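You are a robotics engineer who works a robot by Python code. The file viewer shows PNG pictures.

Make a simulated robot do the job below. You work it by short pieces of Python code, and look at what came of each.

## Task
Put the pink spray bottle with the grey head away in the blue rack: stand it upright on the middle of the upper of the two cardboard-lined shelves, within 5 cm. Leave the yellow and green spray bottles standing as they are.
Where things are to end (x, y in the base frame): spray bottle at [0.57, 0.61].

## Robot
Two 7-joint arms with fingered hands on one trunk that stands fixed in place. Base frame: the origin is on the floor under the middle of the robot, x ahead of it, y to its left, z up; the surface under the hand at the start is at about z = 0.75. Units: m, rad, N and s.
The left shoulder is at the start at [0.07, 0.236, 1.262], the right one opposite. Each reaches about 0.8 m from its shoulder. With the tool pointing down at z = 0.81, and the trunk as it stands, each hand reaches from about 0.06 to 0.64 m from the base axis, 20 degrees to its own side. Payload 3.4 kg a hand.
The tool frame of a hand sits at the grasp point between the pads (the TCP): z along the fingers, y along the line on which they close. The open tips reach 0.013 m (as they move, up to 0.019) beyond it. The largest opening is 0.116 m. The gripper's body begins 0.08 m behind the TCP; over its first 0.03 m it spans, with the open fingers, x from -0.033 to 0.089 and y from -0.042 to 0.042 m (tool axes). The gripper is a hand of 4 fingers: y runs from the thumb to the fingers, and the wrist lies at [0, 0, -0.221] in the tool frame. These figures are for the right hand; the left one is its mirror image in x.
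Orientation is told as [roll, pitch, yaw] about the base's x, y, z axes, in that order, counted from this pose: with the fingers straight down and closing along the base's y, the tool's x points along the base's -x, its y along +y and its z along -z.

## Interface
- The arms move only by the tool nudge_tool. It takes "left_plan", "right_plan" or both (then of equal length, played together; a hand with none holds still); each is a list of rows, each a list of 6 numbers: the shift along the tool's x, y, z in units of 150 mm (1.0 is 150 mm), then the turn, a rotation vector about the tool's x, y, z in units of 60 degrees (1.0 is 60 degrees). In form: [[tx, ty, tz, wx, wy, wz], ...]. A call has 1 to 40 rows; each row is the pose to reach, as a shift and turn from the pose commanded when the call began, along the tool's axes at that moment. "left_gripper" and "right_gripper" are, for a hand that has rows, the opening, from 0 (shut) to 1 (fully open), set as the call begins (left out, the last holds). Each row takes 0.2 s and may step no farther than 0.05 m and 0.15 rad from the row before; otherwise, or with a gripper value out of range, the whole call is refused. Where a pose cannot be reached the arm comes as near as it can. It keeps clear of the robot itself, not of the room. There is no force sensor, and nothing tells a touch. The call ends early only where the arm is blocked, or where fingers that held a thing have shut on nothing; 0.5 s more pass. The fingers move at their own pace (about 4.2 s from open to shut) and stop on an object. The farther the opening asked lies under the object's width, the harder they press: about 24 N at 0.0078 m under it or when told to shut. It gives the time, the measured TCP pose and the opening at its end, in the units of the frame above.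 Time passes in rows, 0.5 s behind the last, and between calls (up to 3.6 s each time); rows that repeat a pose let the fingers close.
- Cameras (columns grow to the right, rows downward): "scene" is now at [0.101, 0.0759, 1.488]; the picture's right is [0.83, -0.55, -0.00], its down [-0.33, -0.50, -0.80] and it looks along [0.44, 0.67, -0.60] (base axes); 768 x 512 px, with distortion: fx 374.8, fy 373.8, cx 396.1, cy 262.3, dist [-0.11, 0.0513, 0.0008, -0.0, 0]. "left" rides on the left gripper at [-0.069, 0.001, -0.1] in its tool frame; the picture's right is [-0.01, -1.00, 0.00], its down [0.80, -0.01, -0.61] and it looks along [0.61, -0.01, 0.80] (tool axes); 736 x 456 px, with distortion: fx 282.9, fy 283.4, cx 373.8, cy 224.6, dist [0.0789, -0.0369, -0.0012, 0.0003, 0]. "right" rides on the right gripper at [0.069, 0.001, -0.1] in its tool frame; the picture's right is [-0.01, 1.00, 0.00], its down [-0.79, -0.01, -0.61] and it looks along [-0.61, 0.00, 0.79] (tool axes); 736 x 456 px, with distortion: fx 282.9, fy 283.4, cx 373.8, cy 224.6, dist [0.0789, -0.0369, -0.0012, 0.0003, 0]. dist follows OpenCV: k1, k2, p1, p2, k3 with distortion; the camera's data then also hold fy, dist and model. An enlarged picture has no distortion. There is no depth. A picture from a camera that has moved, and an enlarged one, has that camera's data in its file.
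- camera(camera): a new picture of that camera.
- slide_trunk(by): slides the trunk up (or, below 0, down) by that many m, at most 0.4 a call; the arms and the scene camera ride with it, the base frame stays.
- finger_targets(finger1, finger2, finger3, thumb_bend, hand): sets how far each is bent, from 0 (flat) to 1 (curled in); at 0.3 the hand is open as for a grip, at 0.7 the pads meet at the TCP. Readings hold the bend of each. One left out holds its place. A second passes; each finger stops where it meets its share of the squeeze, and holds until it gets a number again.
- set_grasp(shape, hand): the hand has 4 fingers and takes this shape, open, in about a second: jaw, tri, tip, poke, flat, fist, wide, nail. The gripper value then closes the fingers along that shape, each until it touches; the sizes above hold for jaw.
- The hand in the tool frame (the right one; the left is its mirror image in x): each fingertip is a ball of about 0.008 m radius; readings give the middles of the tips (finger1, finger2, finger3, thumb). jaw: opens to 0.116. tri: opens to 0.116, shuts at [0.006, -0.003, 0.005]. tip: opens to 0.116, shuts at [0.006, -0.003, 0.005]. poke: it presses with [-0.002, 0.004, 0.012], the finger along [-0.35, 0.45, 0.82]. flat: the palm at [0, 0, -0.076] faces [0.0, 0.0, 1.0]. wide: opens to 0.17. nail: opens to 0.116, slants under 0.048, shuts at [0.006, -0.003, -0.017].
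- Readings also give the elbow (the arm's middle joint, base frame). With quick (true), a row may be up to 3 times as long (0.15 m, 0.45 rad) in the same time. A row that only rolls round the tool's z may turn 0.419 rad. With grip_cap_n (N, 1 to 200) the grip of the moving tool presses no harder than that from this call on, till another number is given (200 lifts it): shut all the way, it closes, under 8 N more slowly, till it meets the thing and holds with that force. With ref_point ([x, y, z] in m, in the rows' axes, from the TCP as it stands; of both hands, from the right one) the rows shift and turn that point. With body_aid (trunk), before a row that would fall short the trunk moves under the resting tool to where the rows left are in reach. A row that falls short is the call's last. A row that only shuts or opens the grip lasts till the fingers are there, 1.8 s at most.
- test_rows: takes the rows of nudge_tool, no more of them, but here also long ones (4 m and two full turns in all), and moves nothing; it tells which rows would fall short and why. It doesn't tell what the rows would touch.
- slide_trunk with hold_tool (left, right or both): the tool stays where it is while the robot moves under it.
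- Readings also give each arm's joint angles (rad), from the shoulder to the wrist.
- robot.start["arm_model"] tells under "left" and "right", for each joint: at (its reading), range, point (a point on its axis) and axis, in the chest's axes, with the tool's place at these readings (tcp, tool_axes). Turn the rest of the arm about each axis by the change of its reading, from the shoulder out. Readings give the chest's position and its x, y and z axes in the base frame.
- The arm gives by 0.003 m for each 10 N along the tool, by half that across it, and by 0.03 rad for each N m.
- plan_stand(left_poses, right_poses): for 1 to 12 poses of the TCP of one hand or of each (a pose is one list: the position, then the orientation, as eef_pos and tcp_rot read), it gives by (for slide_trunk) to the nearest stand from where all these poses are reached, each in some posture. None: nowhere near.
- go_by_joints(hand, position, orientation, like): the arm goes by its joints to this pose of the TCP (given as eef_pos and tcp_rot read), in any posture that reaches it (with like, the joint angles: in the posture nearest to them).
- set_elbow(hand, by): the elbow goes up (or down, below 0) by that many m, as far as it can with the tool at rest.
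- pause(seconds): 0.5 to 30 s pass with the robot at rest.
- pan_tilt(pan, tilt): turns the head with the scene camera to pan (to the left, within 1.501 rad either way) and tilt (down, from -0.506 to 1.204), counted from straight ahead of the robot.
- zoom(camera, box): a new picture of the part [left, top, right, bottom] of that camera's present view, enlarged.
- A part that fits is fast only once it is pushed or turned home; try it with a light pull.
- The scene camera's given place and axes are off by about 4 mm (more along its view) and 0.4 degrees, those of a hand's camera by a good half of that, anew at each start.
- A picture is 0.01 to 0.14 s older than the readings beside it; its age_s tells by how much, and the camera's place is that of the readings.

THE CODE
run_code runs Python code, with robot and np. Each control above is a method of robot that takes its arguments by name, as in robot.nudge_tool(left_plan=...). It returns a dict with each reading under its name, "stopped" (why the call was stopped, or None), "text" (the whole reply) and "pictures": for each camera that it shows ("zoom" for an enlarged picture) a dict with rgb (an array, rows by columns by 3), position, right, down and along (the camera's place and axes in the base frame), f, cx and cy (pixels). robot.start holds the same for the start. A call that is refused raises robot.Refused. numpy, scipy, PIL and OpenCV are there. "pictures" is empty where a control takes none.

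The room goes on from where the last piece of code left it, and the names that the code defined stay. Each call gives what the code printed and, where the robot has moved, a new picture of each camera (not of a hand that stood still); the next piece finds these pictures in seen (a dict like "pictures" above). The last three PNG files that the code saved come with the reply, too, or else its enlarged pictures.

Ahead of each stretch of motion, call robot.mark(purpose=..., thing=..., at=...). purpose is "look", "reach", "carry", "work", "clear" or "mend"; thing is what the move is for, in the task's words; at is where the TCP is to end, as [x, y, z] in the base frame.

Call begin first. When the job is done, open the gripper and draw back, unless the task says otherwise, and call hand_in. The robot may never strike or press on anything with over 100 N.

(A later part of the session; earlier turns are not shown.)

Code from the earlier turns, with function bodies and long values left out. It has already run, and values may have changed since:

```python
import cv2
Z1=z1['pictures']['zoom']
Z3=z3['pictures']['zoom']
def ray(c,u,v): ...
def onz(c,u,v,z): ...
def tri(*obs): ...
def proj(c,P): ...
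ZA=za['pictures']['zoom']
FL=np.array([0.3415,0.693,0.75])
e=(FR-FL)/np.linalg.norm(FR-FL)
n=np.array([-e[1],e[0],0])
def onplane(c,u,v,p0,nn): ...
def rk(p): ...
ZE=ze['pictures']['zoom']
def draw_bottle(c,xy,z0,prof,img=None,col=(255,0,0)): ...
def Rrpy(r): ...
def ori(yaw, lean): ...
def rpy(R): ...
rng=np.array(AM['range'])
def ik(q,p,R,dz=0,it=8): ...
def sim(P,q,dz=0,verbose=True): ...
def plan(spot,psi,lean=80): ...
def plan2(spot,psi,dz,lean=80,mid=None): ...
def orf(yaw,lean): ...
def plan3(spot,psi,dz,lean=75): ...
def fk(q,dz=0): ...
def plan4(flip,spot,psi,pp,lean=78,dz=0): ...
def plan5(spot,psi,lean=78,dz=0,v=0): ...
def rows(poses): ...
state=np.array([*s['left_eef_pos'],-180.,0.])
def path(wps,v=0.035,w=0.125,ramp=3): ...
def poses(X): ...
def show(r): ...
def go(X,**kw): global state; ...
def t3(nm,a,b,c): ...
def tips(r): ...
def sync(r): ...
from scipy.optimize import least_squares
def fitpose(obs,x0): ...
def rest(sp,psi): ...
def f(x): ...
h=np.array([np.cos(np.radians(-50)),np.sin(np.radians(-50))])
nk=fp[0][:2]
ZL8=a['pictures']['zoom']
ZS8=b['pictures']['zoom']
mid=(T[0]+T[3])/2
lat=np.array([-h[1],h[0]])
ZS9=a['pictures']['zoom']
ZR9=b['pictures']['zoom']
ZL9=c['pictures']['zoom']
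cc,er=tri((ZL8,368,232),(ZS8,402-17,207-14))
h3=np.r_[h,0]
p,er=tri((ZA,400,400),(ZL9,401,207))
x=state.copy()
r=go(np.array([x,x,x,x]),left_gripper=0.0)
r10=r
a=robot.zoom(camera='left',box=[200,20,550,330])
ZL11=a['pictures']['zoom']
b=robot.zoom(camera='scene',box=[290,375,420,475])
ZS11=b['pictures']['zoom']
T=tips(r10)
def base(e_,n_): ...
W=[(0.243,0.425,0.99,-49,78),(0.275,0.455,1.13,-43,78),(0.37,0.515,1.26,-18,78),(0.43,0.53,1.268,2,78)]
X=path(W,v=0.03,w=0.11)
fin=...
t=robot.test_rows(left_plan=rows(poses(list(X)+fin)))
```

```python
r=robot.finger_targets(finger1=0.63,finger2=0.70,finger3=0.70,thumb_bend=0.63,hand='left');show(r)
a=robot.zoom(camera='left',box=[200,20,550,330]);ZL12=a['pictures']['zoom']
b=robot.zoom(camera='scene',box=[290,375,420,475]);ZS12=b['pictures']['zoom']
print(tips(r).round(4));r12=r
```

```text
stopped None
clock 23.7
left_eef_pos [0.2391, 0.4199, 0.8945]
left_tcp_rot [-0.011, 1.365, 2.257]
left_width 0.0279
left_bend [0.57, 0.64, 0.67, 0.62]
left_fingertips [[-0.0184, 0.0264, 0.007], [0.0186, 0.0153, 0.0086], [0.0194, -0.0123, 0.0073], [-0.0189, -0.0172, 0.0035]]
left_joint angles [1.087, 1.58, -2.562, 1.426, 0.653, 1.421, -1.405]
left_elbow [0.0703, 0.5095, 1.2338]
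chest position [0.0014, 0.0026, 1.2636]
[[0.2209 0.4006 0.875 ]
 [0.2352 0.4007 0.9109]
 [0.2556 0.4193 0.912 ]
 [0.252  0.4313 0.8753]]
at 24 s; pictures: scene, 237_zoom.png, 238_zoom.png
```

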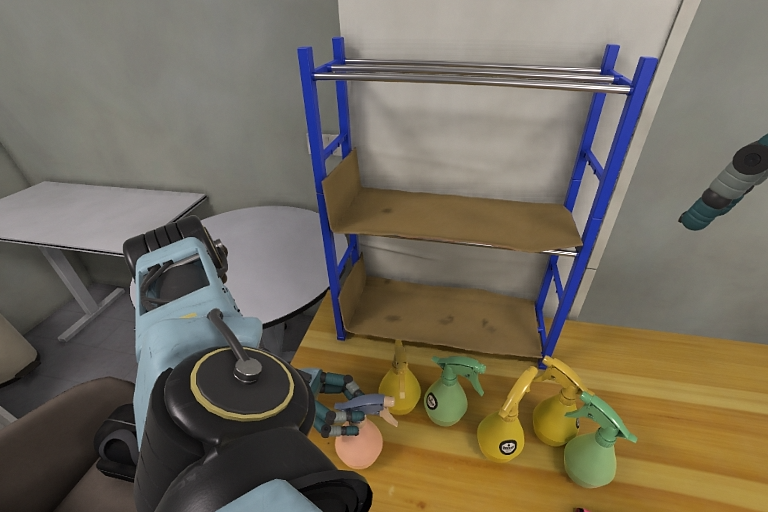

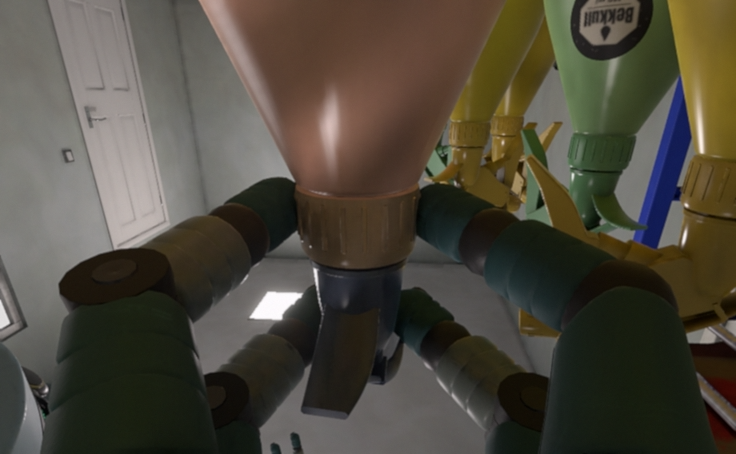

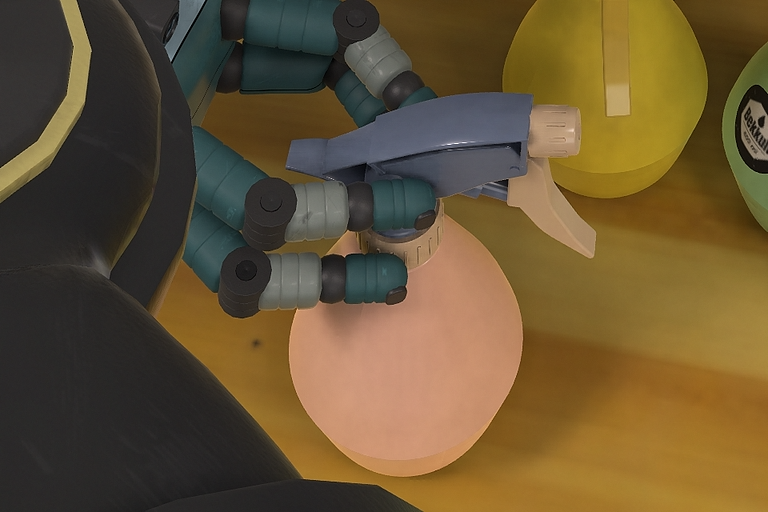

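```python
robot.mark(purpose='carry',thing='pink spray bottle',at=[0.577,0.603,1.24])
X=path([(0.242,0.424,0.955,-49.5,78)],v=0.02,ramp=2)
r=go(X)
a=robot.zoom(camera='left',box=[200,20,550,330]);ZL13=a['pictures']['zoom']
b=robot.zoom(camera='scene',box=[290,355,420,455]);ZS13=b['pictures']['zoom']
r13=r
```

```text
stopped None
clock 25.1
left_eef_pos [0.2412, 0.4212, 0.956]
left_tcp_rot [-0.006, 1.36, 2.272]
left_width 0.0275
left_bend [0.57, 0.64, 0.67, 0.61]
left_fingertips [[-0.0184, 0.0264, 0.007], [0.0192, 0.0163, 0.008], [0.0194, -0.0123, 0.0073], [-0.0194, -0.0168, 0.002]]
left_joint angles [0.88, 1.859, -2.149, 1.644, 0.443, 1.312, -1.23]
left_elbow [0.0168, 0.5035, 1.289]
chest position [0.0024, 0.003, 1.2652]
err [-0.0008 -0.0028  0.001 ] [ 0.002 -0.     0.   ]
at 25 s; pictures: scene, left, 241_zoom.png, 242_zoom.png
```

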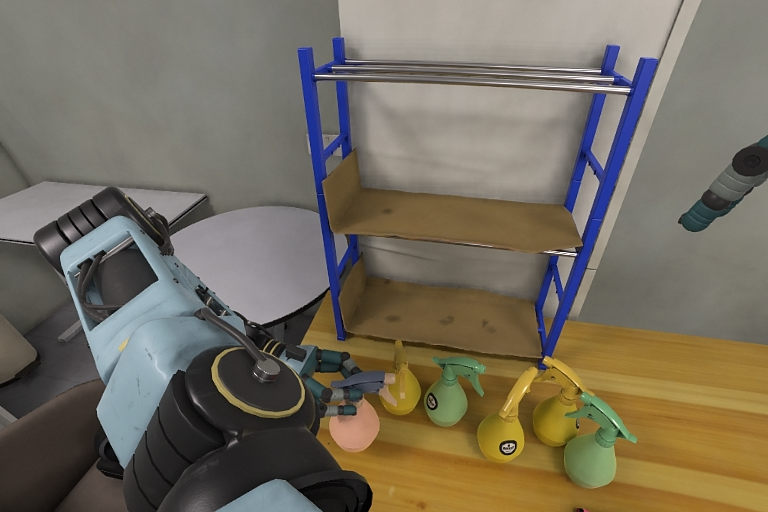

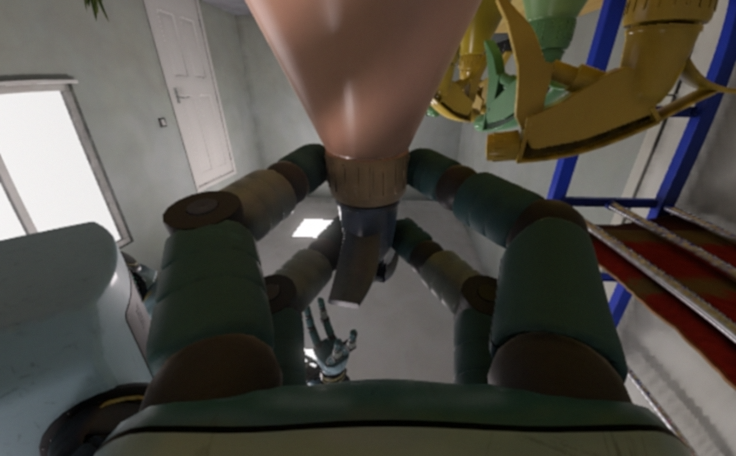

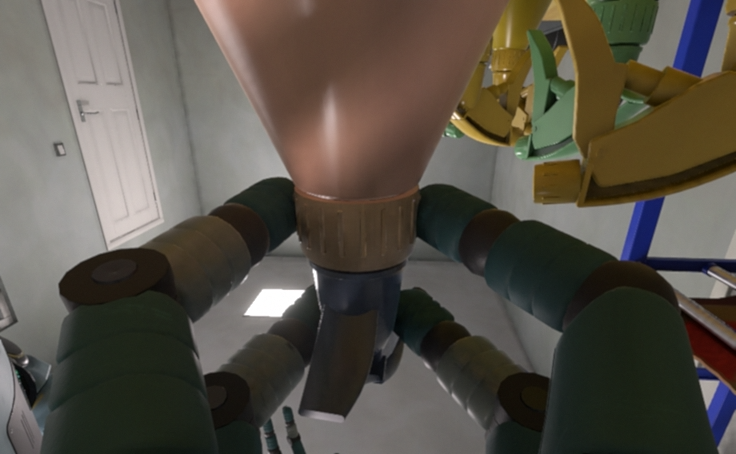

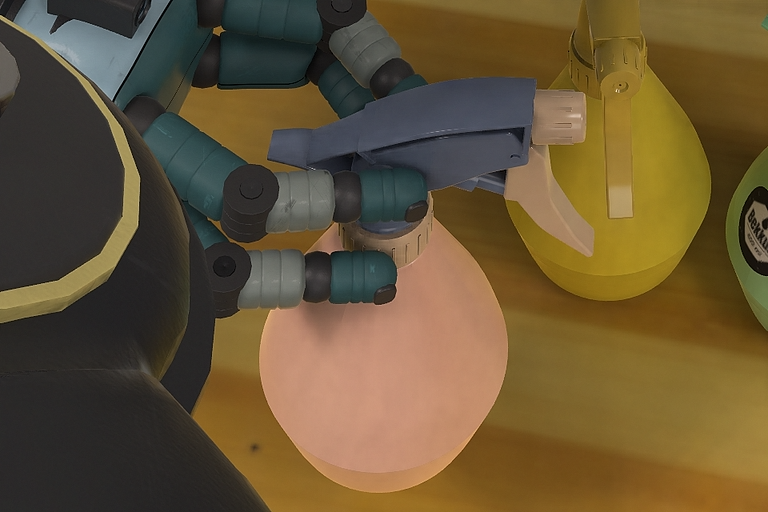

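```python
np.set_printoptions(suppress=True)
W=[(0.27,0.45,1.12,-44,78),(0.37,0.513,1.258,-18,78),(0.435,0.525,1.268,3,78)]
X=path(W,v=0.03,w=0.11)
t=robot.test_rows(left_plan=rows(poses(list(X)+fin)));print(len(X),t['text'])
if t['text'].startswith('every'):
    r=go(X);r14=r
    a=robot.zoom(camera='left',box=[0,0,736,200]);ZL14=a['pictures']['zoom']
    b=robot.zoom(camera='scene',box=[290,50,560,290]);ZS14=b['pictures']['zoom']
    c=robot.zoom(camera='right',box=[600,60,736,330]);ZR14=c['pictures']['zoom']
```

```text
18 every row is in reach
left fingertips at the last pose, as now bent (base frame): [[0.483, 0.517, 1.226], [0.486, 0.53, 1.263], [0.471, 0.554, 1.263], [0.458, 0.552, 1.227]]
stopped None
clock 29.2
left_eef_pos [0.4325, 0.5238, 1.2678]
left_tcp_rot [0.015, 1.36, -3.074]
left_width 0.0274
left_bend [0.57, 0.64, 0.67, 0.61]
left_fingertips [[-0.0184, 0.0264, 0.007], [0.0192, 0.0163, 0.008], [0.0194, -0.0123, 0.0073], [-0.0194, -0.0168, 0.002]]
left_joint angles [0.951, 2.414, -1.119, 2.204, 0.787, 0.108, -0.433]
left_elbow [-0.075, 0.4357, 1.3837]
chest position [0.0014, 0.002, 1.2619]
err [-0.0025 -0.0012 -0.0002] [-0.003  0.001  0.001]
at 29 s; pictures: scene, left, 246_zoom.png, 247_zoom.png, 248_zoom.png
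```

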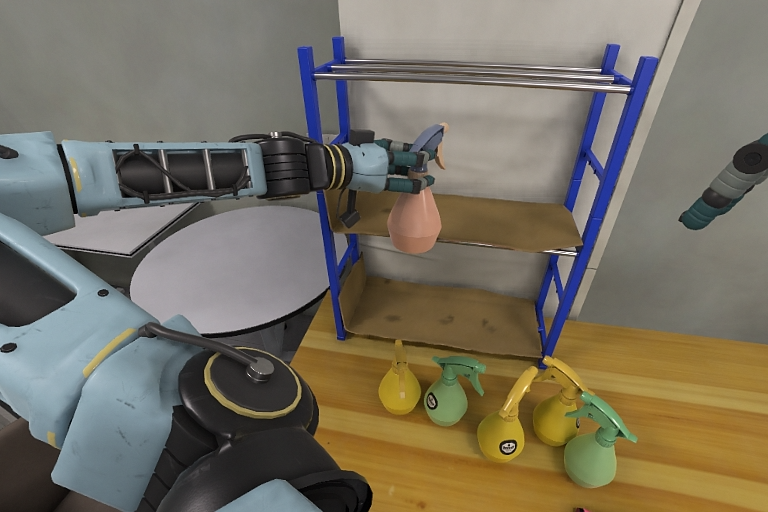

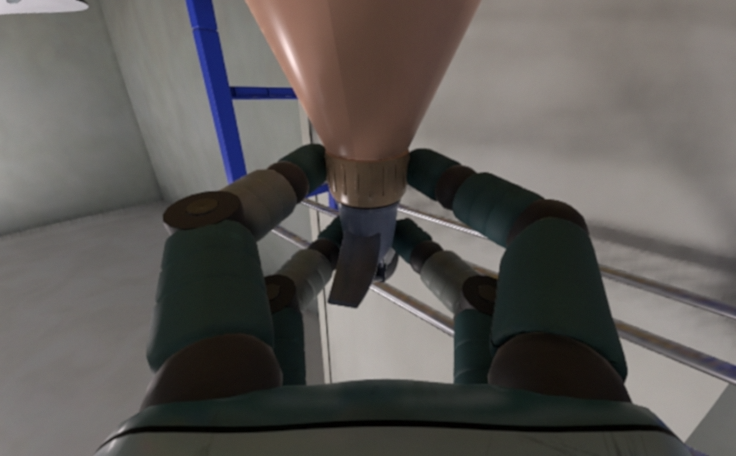

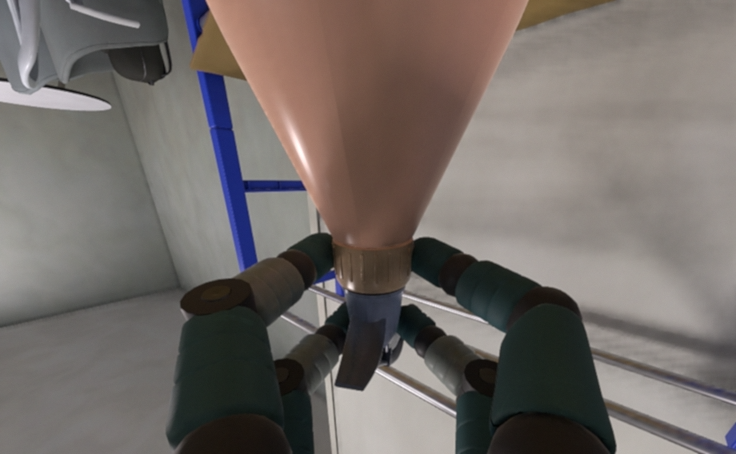

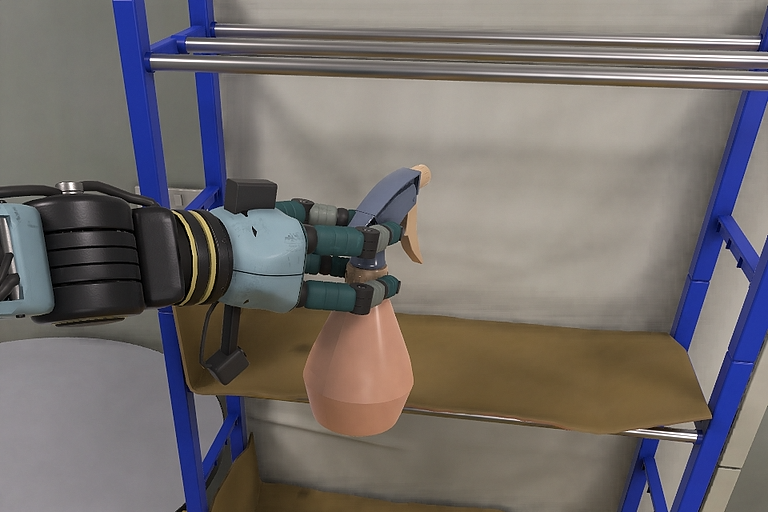

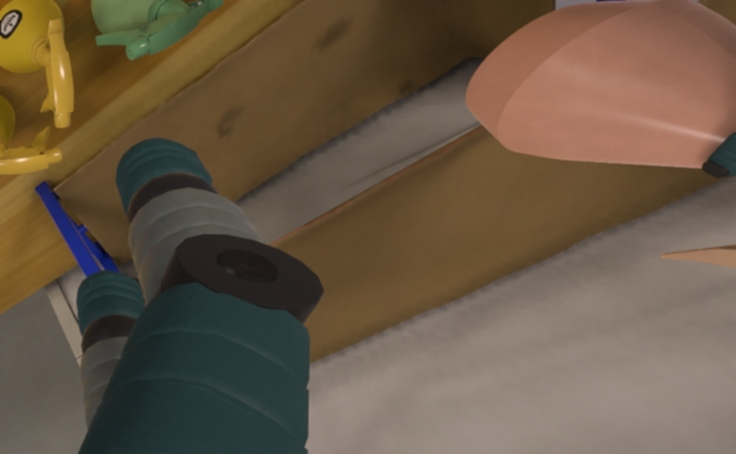

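```python
L14=seen['left']
b=robot.zoom(camera='scene',box=[370,160,460,265]);ZS15=b['pictures']['zoom']
c=robot.zoom(camera='right',box=[700,0,736,330]);ZR15=c['pictures']['zoom']
for nm,ob in [('card FR',[(ZA,426,360),(ZL14,191,68)]),('joint FR',[(ZA,468,252),(ZL14,221,128)]),('rung',[(ZS14,726,218),(L14,300,93)])]:
    p,er=tri(*ob);print(nm,p,er,rk(p))
for z in (1.365,1.375):
    print(z,[rk(onz(L14,u,v,z)) for u,v in [(380,289),(452,330),(620,328),(735,377),(605,271),(735,312)]])
```

```text
card FR [0.682  0.345  1.1217] [0.0024 0.0024] [ 0.487 -0.009  1.122]
joint FR [0.7012 0.3538 1.1679] [0.0041 0.0041] [0.494 0.011 1.168]
rung [0.7827 0.4379 1.2376] [0.0071 0.0071] [0.493 0.128 1.238]
1.365 [array([ 0.226, -0.002,  1.365]), array([ 0.164, -0.001,  1.365]), array([0.085, 0.077, 1.365]), array([0.031, 0.075, 1.365]), array([0.101, 0.152, 1.365]), array([0.025, 0.153, 1.365])]
1.375 [array([0.234, 0.007, 1.375]), array([0.168, 0.008, 1.375]), array([0.083, 0.093, 1.375]), array([0.026, 0.09 , 1.375]), array([0.101, 0.172, 1.375]), array([0.019, 0.174, 1.375])]
at 29 s; pictures: 250_zoom.png, 251_zoom.png
```

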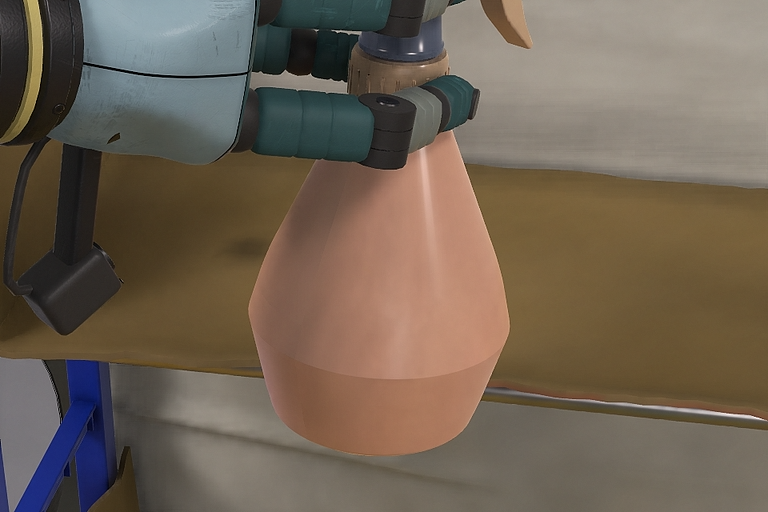

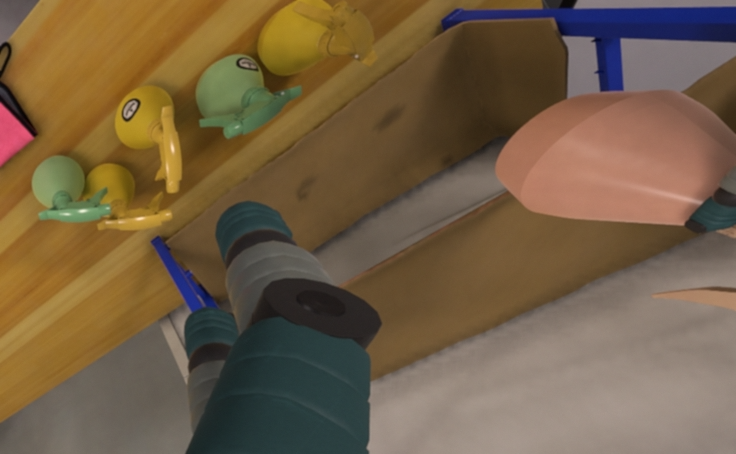

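```python
def ring(obs,x0,fixr=None):
    def f(x): return [np.linalg.norm(onz(c,u,v,x[2])[:2]-x[:2])-(fixr or x[3]) for c,P in obs for u,v in P]
    o=least_squares(f,x0);return o.x.round(4),np.abs(o.fun).max().round(4)
belt=ring([(ZS15,[(248,310),(262,340),(310,368),(390,379),(460,370),(497,350),(510,325)]),(ZR14,[(502,148),(500,125),(520,85),(560,45),(615,15)])],[0.43,0.52,1.16,0.046]);print('belt',belt)
bas=ring([(ZS15,[(283,422),(310,441),(350,453),(390,455),(430,448),(462,433)]),(ZR14,[(467,100),(474,75),(500,44),(540,17)])],[0.43,0.52,1.12,0.036]);print('base',bas)
print('collar top',[ (z,onz(ZS15,401,49,z).round(4)) for z in (1.255,1.258,1.262)])
T=tips(r14);print(T.round(4),(T[0]+T[3])/2,proj(ZS15,T).round(0).tolist())
im=draw_bottle(ZS15,belt[0][:2],0,[(belt[0][2],belt[0][3]),(bas[0][2],bas[0][3]),(bas[0][2]+0.135,0.016)]);im.save('f1.png')
# the same rings while it stood on the table
print('table: belt',[(z,ring([(ZS8,[(301,335),(312,385),(360,432),(410,444),(470,428),(515,380),(533,320)])],[0.24,0.42,z,0.046],fixr=belt[0][3])) for z in (0.79,)])
print('knot',tri((ZS8,256,344),(ZE,325,200)),tri((Z1,158,487),(ZE,482,120)),tri((Z1,85,447),(ZE,438,151)))
```

```text
belt (array([0.4277, 0.5143, 1.1623, 0.0459]), np.float64(0.0025))
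base (array([0.4248, 0.5132, 1.1253, 0.0348]), np.float64(0.0036))
collar top [(1.255, array([0.4346, 0.5163, 1.255 ])), (1.258, array([0.4303, 0.5106, 1.258 ])), (1.262, array([0.4246, 0.5031, 1.262 ]))]
[[0.4369 0.4975 1.2484]
 [0.4452 0.5082 1.285 ]
 [0.443  0.5367 1.2852]
 [0.4295 0.5404 1.2484]] [0.43320275 0.51896948 1.24839196] [[441.0, 87.0], [447.0, -41.0], [388.0, -67.0], [345.0, 47.0]]
table: belt [(0.79, (array([0.2441, 0.4156, 0.7836, 0.046 ]), np.float64(0.0005)))]
knot (array([0.1896, 0.464 , 0.7491]), array([0.0028, 0.0028])) (array([0.2786, 0.2661, 0.7466]), array([0.0023, 0.0023])) (array([0.2472, 0.3173, 0.7504]), array([0.0034, 0.0034]))
at 29 s; pictures: f1.png
```

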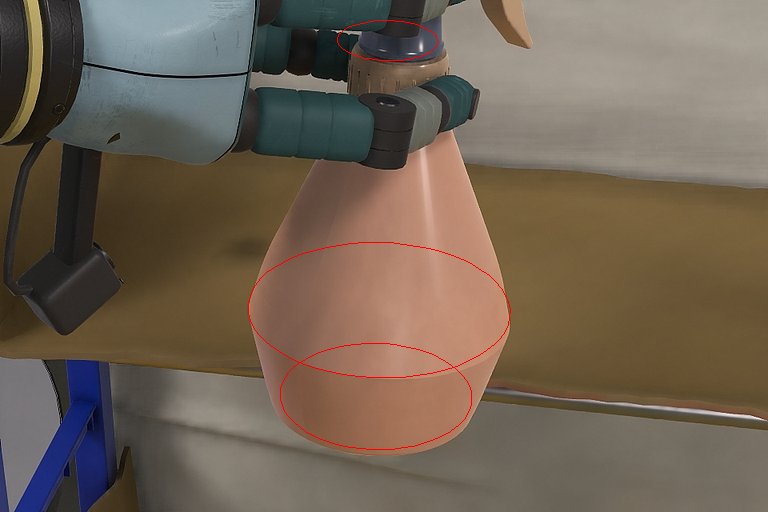

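```python
sync(r)
W=[(0.5,0.558,1.266,17,79.5),(0.563,0.603,1.259,29,80.5),(0.5715,0.609,1.25,30,80.5)]
X=path(W,v=0.022,w=0.09,ramp=3)
t=robot.test_rows(left_plan=rows(poses(X)));print(X.round(3),t['text'])
if t['text'].startswith('every'):
    r=go(X);r16=r
    a=robot.zoom(camera='left',box=[200,20,550,330]);ZL16=a['pictures']['zoom']
    b=robot.zoom(camera='scene',box=[385,120,505,245]);ZS16=b['pictures']['zoom']
    c=robot.zoom(camera='right',box=[600,60,736,330]);ZR16=c['pictures']['zoom']
```

```text
[[ 0.439  0.527  1.268  4.375 78.159]
 [ 0.452  0.532  1.268  7.079 78.467]
 [ 0.47   0.542  1.267 11.006 78.898]
 [ 0.489  0.552  1.266 14.768 79.286]
 [ 0.507  0.562  1.266 18.369 79.63 ]
 [ 0.524  0.574  1.265 21.907 79.976]
 [ 0.541  0.587  1.263 25.259 80.286]
 [ 0.557  0.599  1.26  28.19  80.482]
 [ 0.568  0.606  1.255 29.58  80.5  ]
 [ 0.572  0.609  1.25  30.    80.5  ]] every row is in reach
left fingertips at the last pose, as now bent (base frame): [[0.588, 0.588, 1.231], [0.589, 0.6, 1.269], [0.575, 0.624, 1.269], [0.562, 0.622, 1.232]]
stopped None
clock 31.6
left_eef_pos [0.5716, 0.6085, 1.2507]
left_tcp_rot [-0.006, 1.409, -2.622]
left_width 0.0274
left_bend [0.57, 0.64, 0.67, 0.61]
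left_fingertips [[-0.0184, 0.0264, 0.007], [0.0192, 0.0163, 0.008], [0.0194, -0.0123, 0.0073], [-0.0194, -0.0168, 0.002]]
left_joint angles [1.215, 1.662, -1.161, 1.798, 0.353, -0.696, -0.272]
left_elbow [0.0755, 0.5121, 1.2749]
chest position [0.0024, 0.0029, 1.2634]
err [ 0.0001 -0.0005  0.0007] [ 0.003 -0.003  0.002]
at 32 s; pictures: scene, left, 254_zoom.png, 255_zoom.png, 256_zoom.png
```

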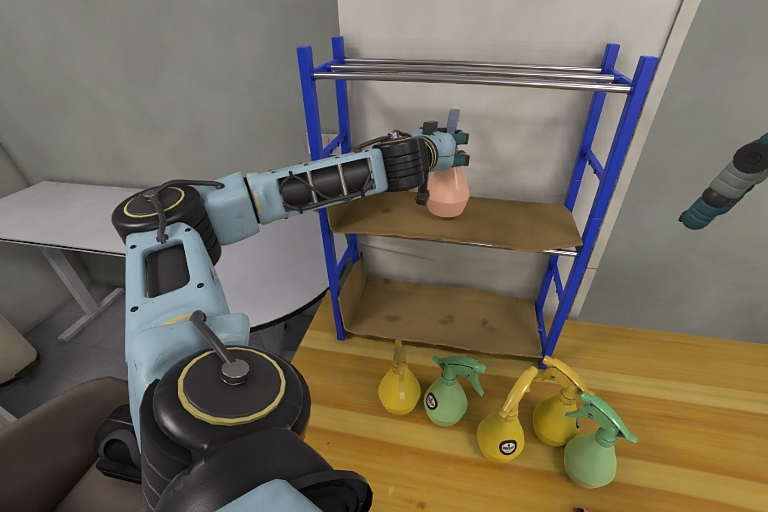

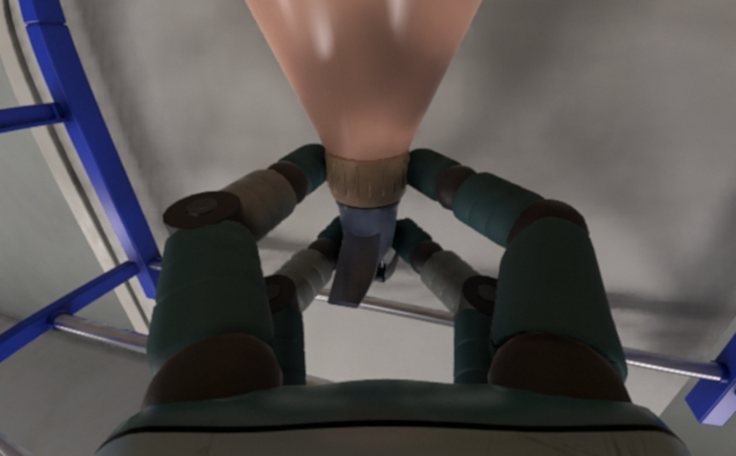

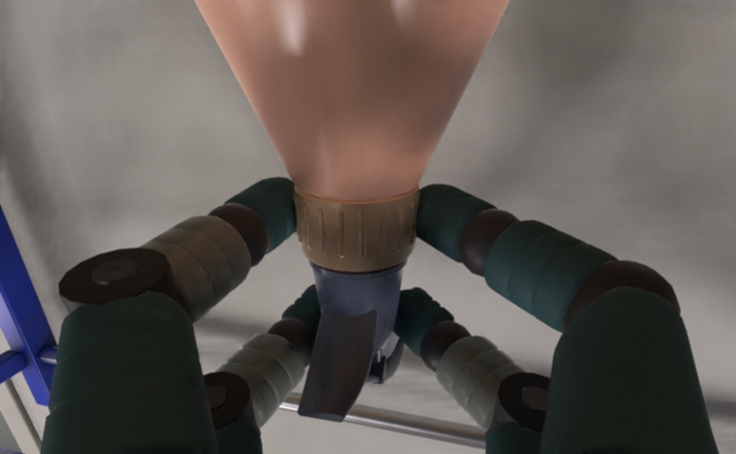

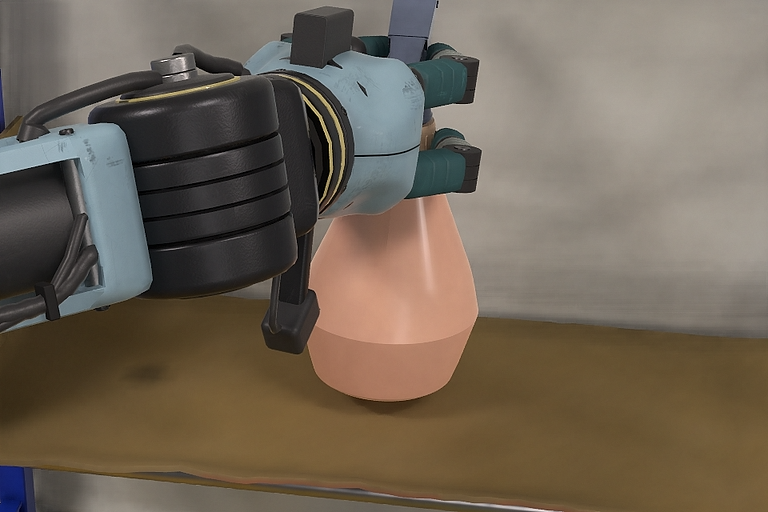

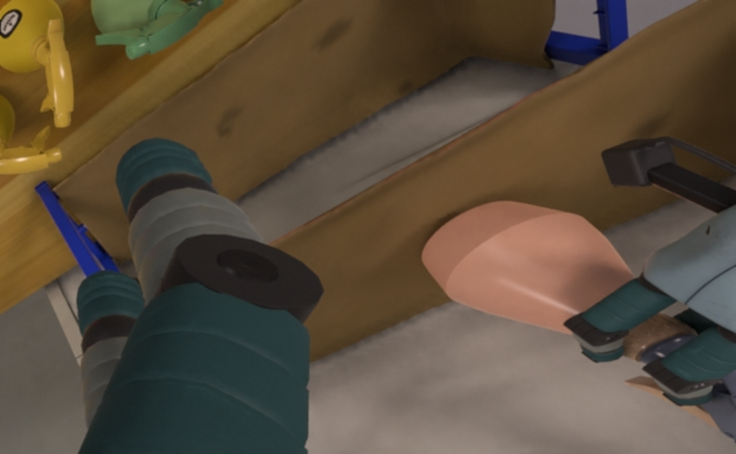

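```python
def edges():
    c=robot.zoom(camera='left',box=[200,20,550,330])['pictures']['zoom'];im=c['rgb'].astype(float)
    red=cv2.GaussianBlur((im[...,0]-im[...,2])/(im.sum(2)+1),(0,0),1.2);out=[]
    for v in (15,80,150):
        g=np.gradient(red[v]);l=120+np.argmax(g[120:340]);rr=380+np.argmin(g[380:560])
        for k in (l,rr):
            w=np.abs(g[k-4:k+5]);out.append((w*np.arange(k-4,k+5)).sum()/w.sum())
    return np.round(out,1)
e0=edges();print(e0)
x0=state.copy()
X=np.array([[x0[0],x0[1],z,30,80.5] for z in (1.244,1.239,1.236)])
r=go(X)
print(edges()-e0)
b=robot.zoom(camera='scene',box=[385,120,505,245]);ZS17=b['pictures']['zoom']
c=robot.zoom(camera='right',box=[600,60,736,330]);ZR17=c['pictures']['zoom']
```

```text
[202.2 501.9 237.9 468.7 276.4 433.7]
stopped None
clock 32.7
left_eef_pos [0.571, 0.6089, 1.2382]
left_tcp_rot [-0.006, 1.411, -2.622]
left_width 0.0274
left_bend [0.57, 0.64, 0.67, 0.61]
left_fingertips [[-0.0184, 0.0264, 0.007], [0.0192, 0.0163, 0.008], [0.0182, -0.0118, 0.0054], [-0.0194, -0.0168, 0.002]]
left_joint angles [1.196, 1.662, -1.185, 1.794, 0.295, -0.681, -0.209]
left_elbow [0.0734, 0.5141, 1.2729]
chest position [0.0014, 0.0016, 1.2625]
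err [-0.0005 -0.0001  0.0022] [ 0.004 -0.005  0.002]
[ 0.3  0.2  0.   0.4 -0.1  0.2]
at 33 s; pictures: scene, left, 260_zoom.png, 261_zoom.png, 262_zoom.png
```

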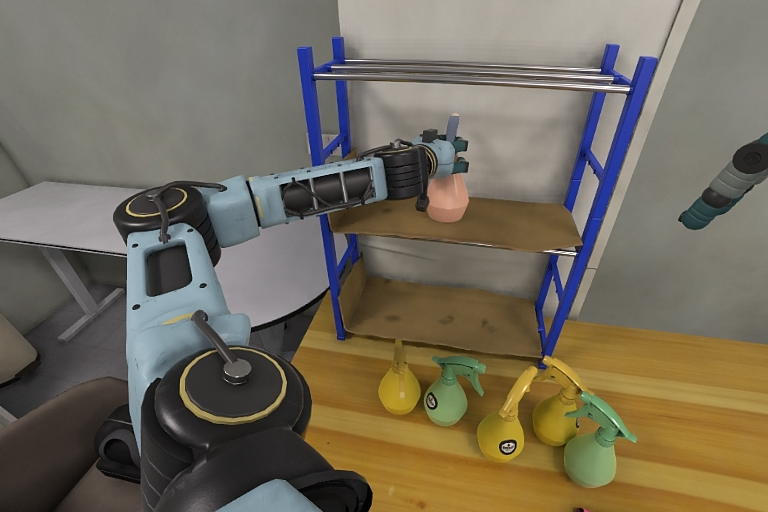

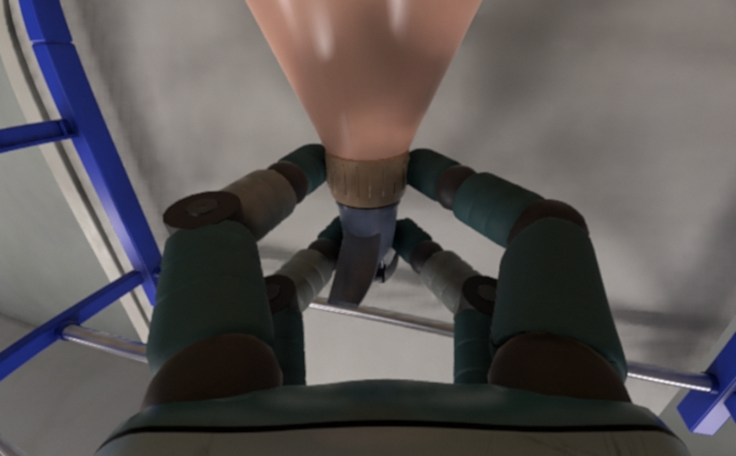

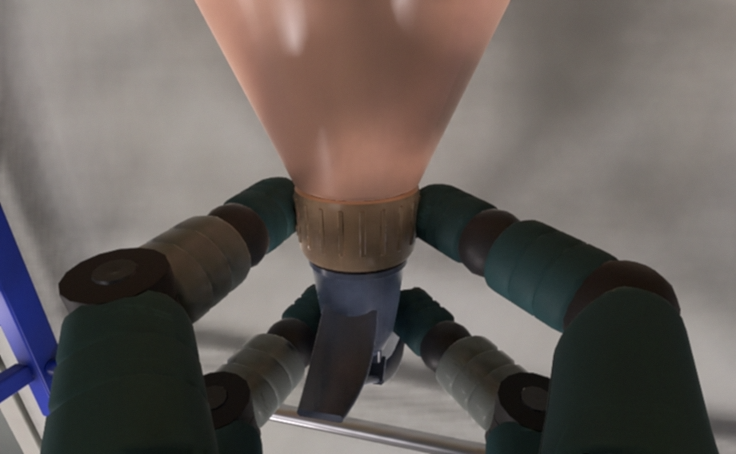

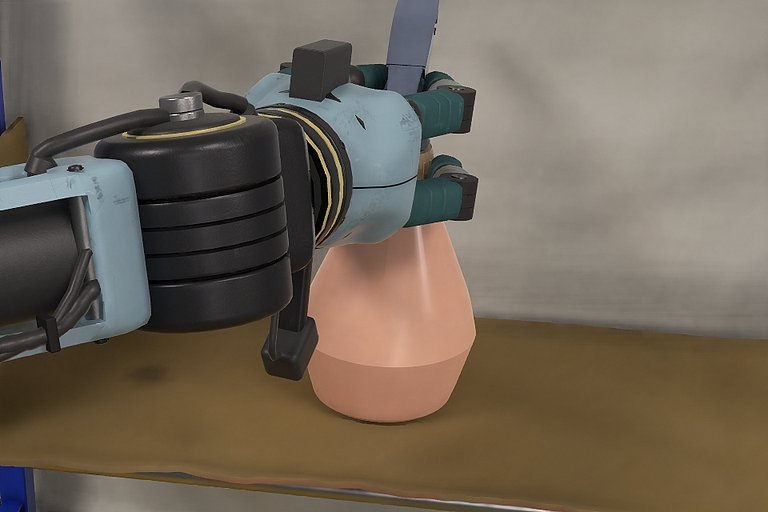

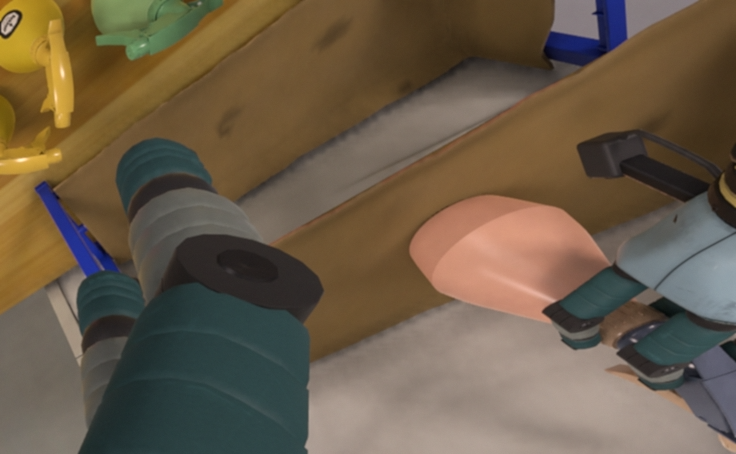

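```python
r=go(np.array([[x0[0],x0[1],1.2338,30,80.5]]))
print(edges()-e0)
b=robot.zoom(camera='scene',box=[385,120,505,245]);ZS18=b['pictures']['zoom']
c=robot.zoom(camera='right',box=[600,60,736,330]);ZR18=c['pictures']['zoom']
```

```text
stopped None
clock 33.3
left_eef_pos [0.5701, 0.6081, 1.2376]
left_tcp_rot [-0.012, 1.413, -2.631]
left_width 0.0274
left_bend [0.57, 0.64, 0.67, 0.61]
left_fingertips [[-0.0184, 0.0264, 0.007], [0.0192, 0.0163, 0.008], [0.0182, -0.0118, 0.0054], [-0.0194, -0.0168, 0.002]]
left_joint angles [1.194, 1.66, -1.187, 1.794, 0.286, -0.681, -0.201]
left_elbow [0.0754, 0.511, 1.2703]
chest position [0.0009, 0.0015, 1.2627]
err [-0.0014 -0.0009  0.0038] [ 0.006 -0.006 -0.001]
[ 1.   1.7  0.2  1.2 -0.1  1.2]
at 33 s; pictures: scene, 265_zoom.png, 266_zoom.png, 267_zoom.png
```

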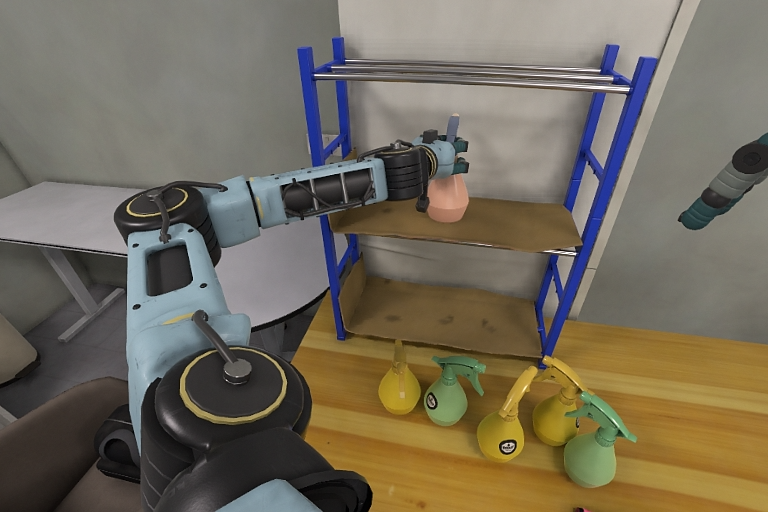

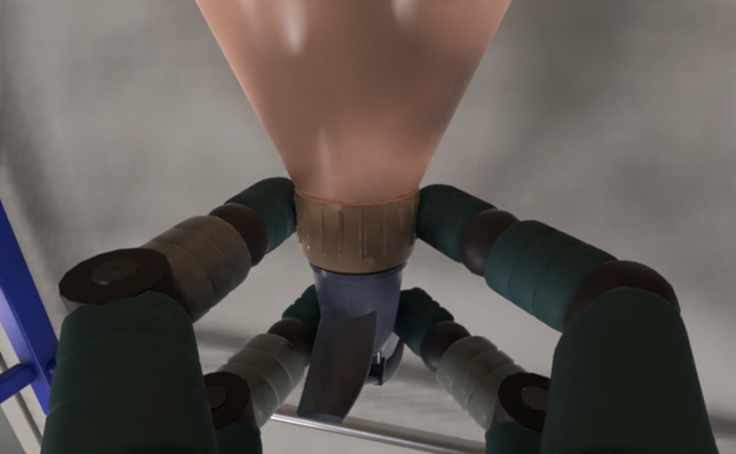

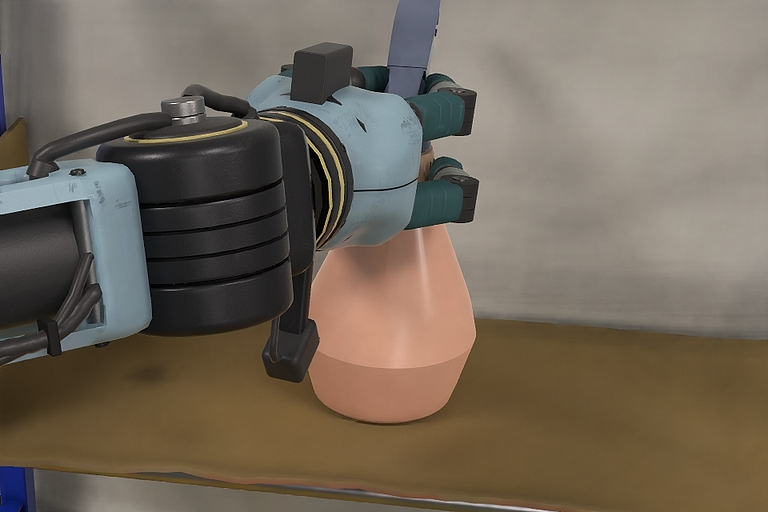

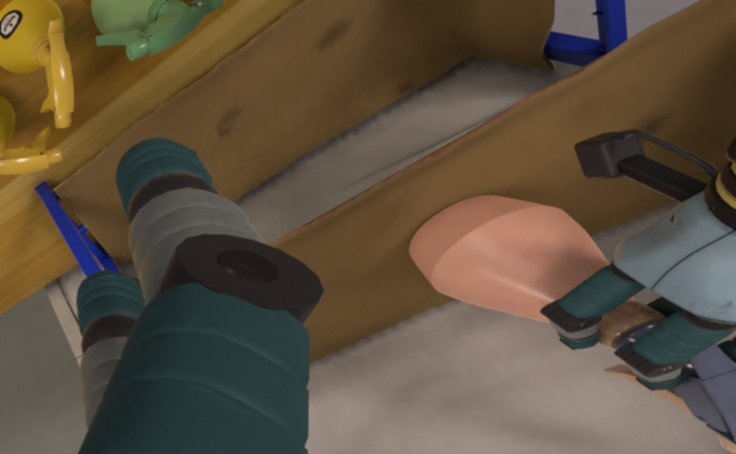

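```python
robot.mark(purpose='clear',thing='pink spray bottle',at=[0.42,0.53,1.25])
r=go(np.array([[x0[0],x0[1],1.237,30,80.5]]*5),left_gripper=0.62)
b=robot.zoom(camera='scene',box=[385,100,505,245]);ZS19=b['pictures']['zoom']
c=robot.zoom(camera='right',box=[600,60,736,330]);ZR19=c['pictures']['zoom']
a=robot.zoom(camera='left',box=[200,20,550,330]);ZL19=a['pictures']['zoom']
```

```text
stopped None
clock 34.5
left_eef_pos [0.5713, 0.6096, 1.2387]
left_tcp_rot [-0.008, 1.409, -2.626]
left_width 0.0719
left_bend [0.45, 0.45, 0.45, 0.46]
left_fingertips [[-0.0183, 0.0456, 0.0049], [0.0194, 0.0451, 0.0055], [0.019, -0.0441, 0.0048], [-0.0176, -0.044, 0.0033]]
left_joint angles [1.196, 1.662, -1.18, 1.794, 0.302, -0.682, -0.216]
left_elbow [0.0754, 0.511, 1.2703]
chest position [0.0022, 0.0031, 1.2622]
err [-0.0002  0.0006  0.0017] [ 0.003 -0.003 -0.   ]
at 35 s; pictures: scene, left, 270_zoom.png, 271_zoom.png, 272_zoom.png
```

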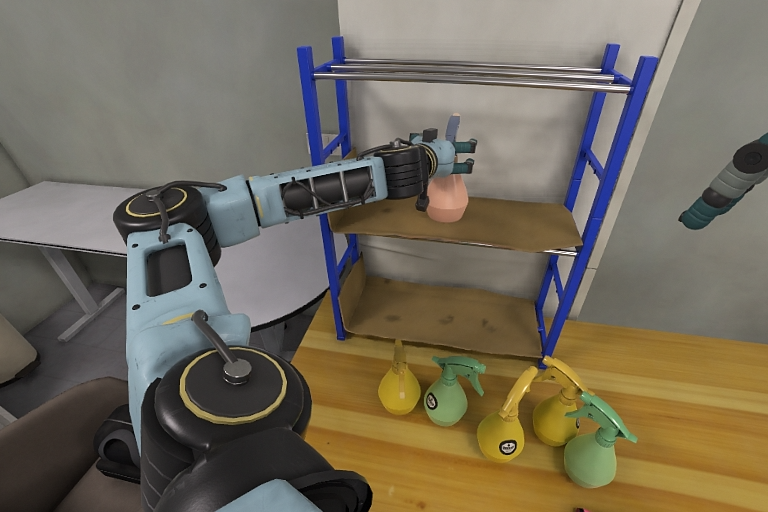

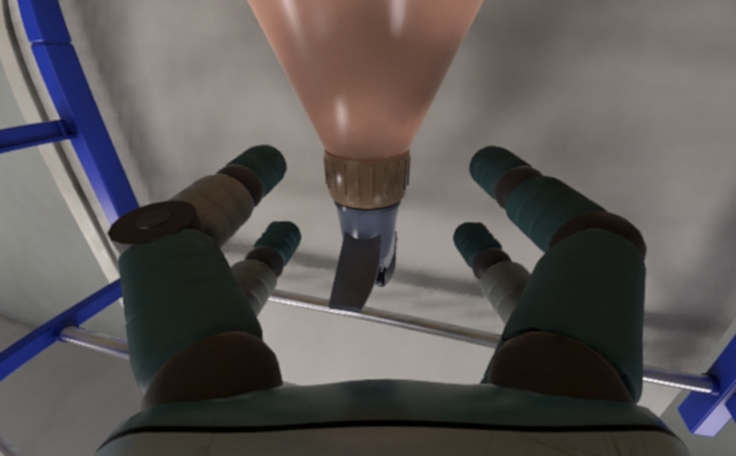

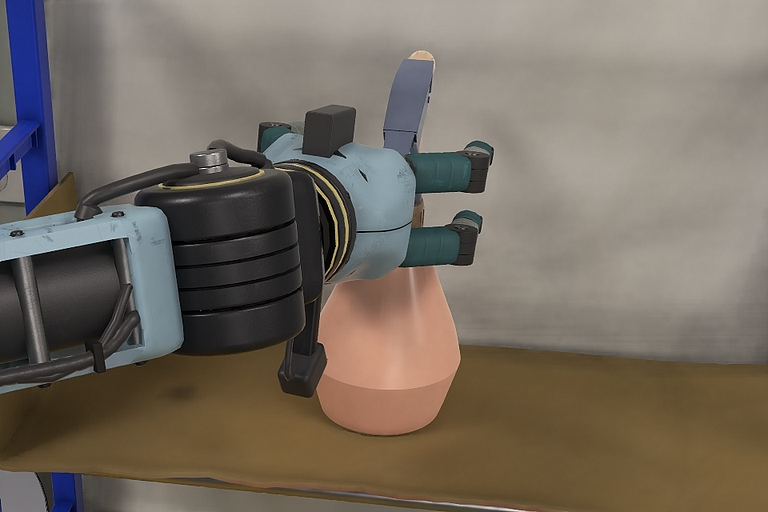

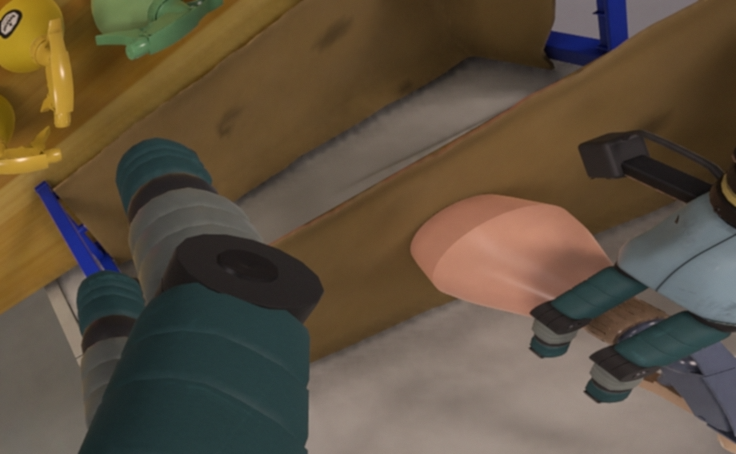

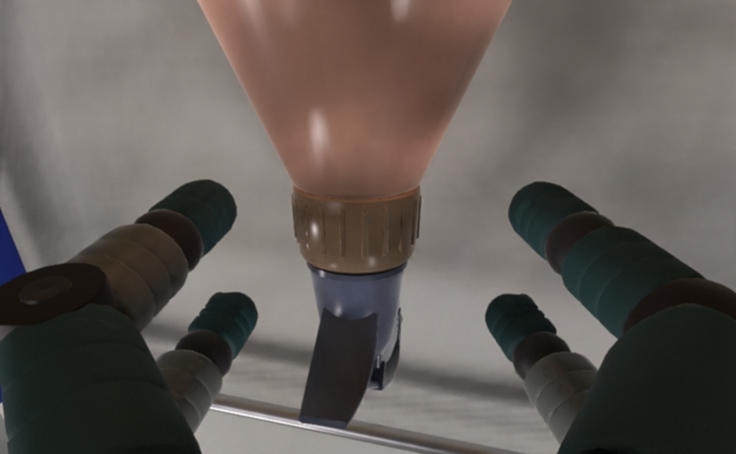

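```python
X=path([(0.505,0.569,1.242,27,80.5),(0.405,0.505,1.25,0,80.5)],v=0.028,w=0.1)
t=robot.test_rows(left_plan=rows(poses(X)));print(X.round(3),t['text'])
if t['text'].startswith('every'):
    robot.mark(purpose='clear',thing='pink spray bottle',at=[0.405,0.505,1.25])
    r=go(X,left_gripper=1.0)
    b=robot.zoom(camera='scene',box=[385,100,505,245]);ZS20=b['pictures']['zoom']
    c=robot.zoom(camera='right',box=[600,60,736,330]);ZR20=c['pictures']['zoom']
    d=robot.zoom(camera='scene',box=[360,310,660,510]);ZS21=d['pictures']['zoom']
```

```text
[[ 0.564  0.605  1.238 29.955 80.5  ]
 [ 0.55   0.596  1.239 29.62  80.5  ]
 [ 0.528  0.583  1.24  28.606 80.5  ]
 [ 0.507  0.57   1.242 27.155 80.5  ]
 [ 0.486  0.557  1.243 24.761 80.5  ]
 [ 0.465  0.544  1.245 20.556 80.5  ]
 [ 0.446  0.532  1.247 15.419 80.5  ]
 [ 0.43   0.522  1.248 10.279 80.5  ]
 [ 0.417  0.513  1.249  5.14  80.5  ]
 [ 0.409  0.508  1.25   1.713 80.5  ]
 [ 0.405  0.505  1.25   0.    80.5  ]] every row is in reach
left fingertips at the last pose, as now bent (base frame): [[0.407, 0.459, 1.231], [0.414, 0.459, 1.269], [0.413, 0.548, 1.269], [0.407, 0.548, 1.233]]
stopped None
clock 37.2
left_eef_pos [0.4042, 0.5055, 1.253]
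left_tcp_rot [0.008, 1.407, -3.133]
left_width 0.1157
left_bend [0.3, 0.3, 0.3, 0.3]
left_fingertips [[-0.0184, 0.066, 0.0047], [0.0184, 0.0663, 0.005], [0.02, -0.0666, 0.0048], [-0.0184, -0.0663, 0.0028]]
left_joint angles [1.204, 2.454, -1.325, 2.295, 0.333, 0.14, -0.141]
left_elbow [-0.105, 0.4296, 1.3374]
chest position [0.0011, 0.0022, 1.2631]
err [-0.0008  0.0005  0.003 ] [-0.001 -0.002  0.001]
at 37 s; pictures: scene, left, 276_zoom.png, 277_zoom.png, 278_zoom.png
```

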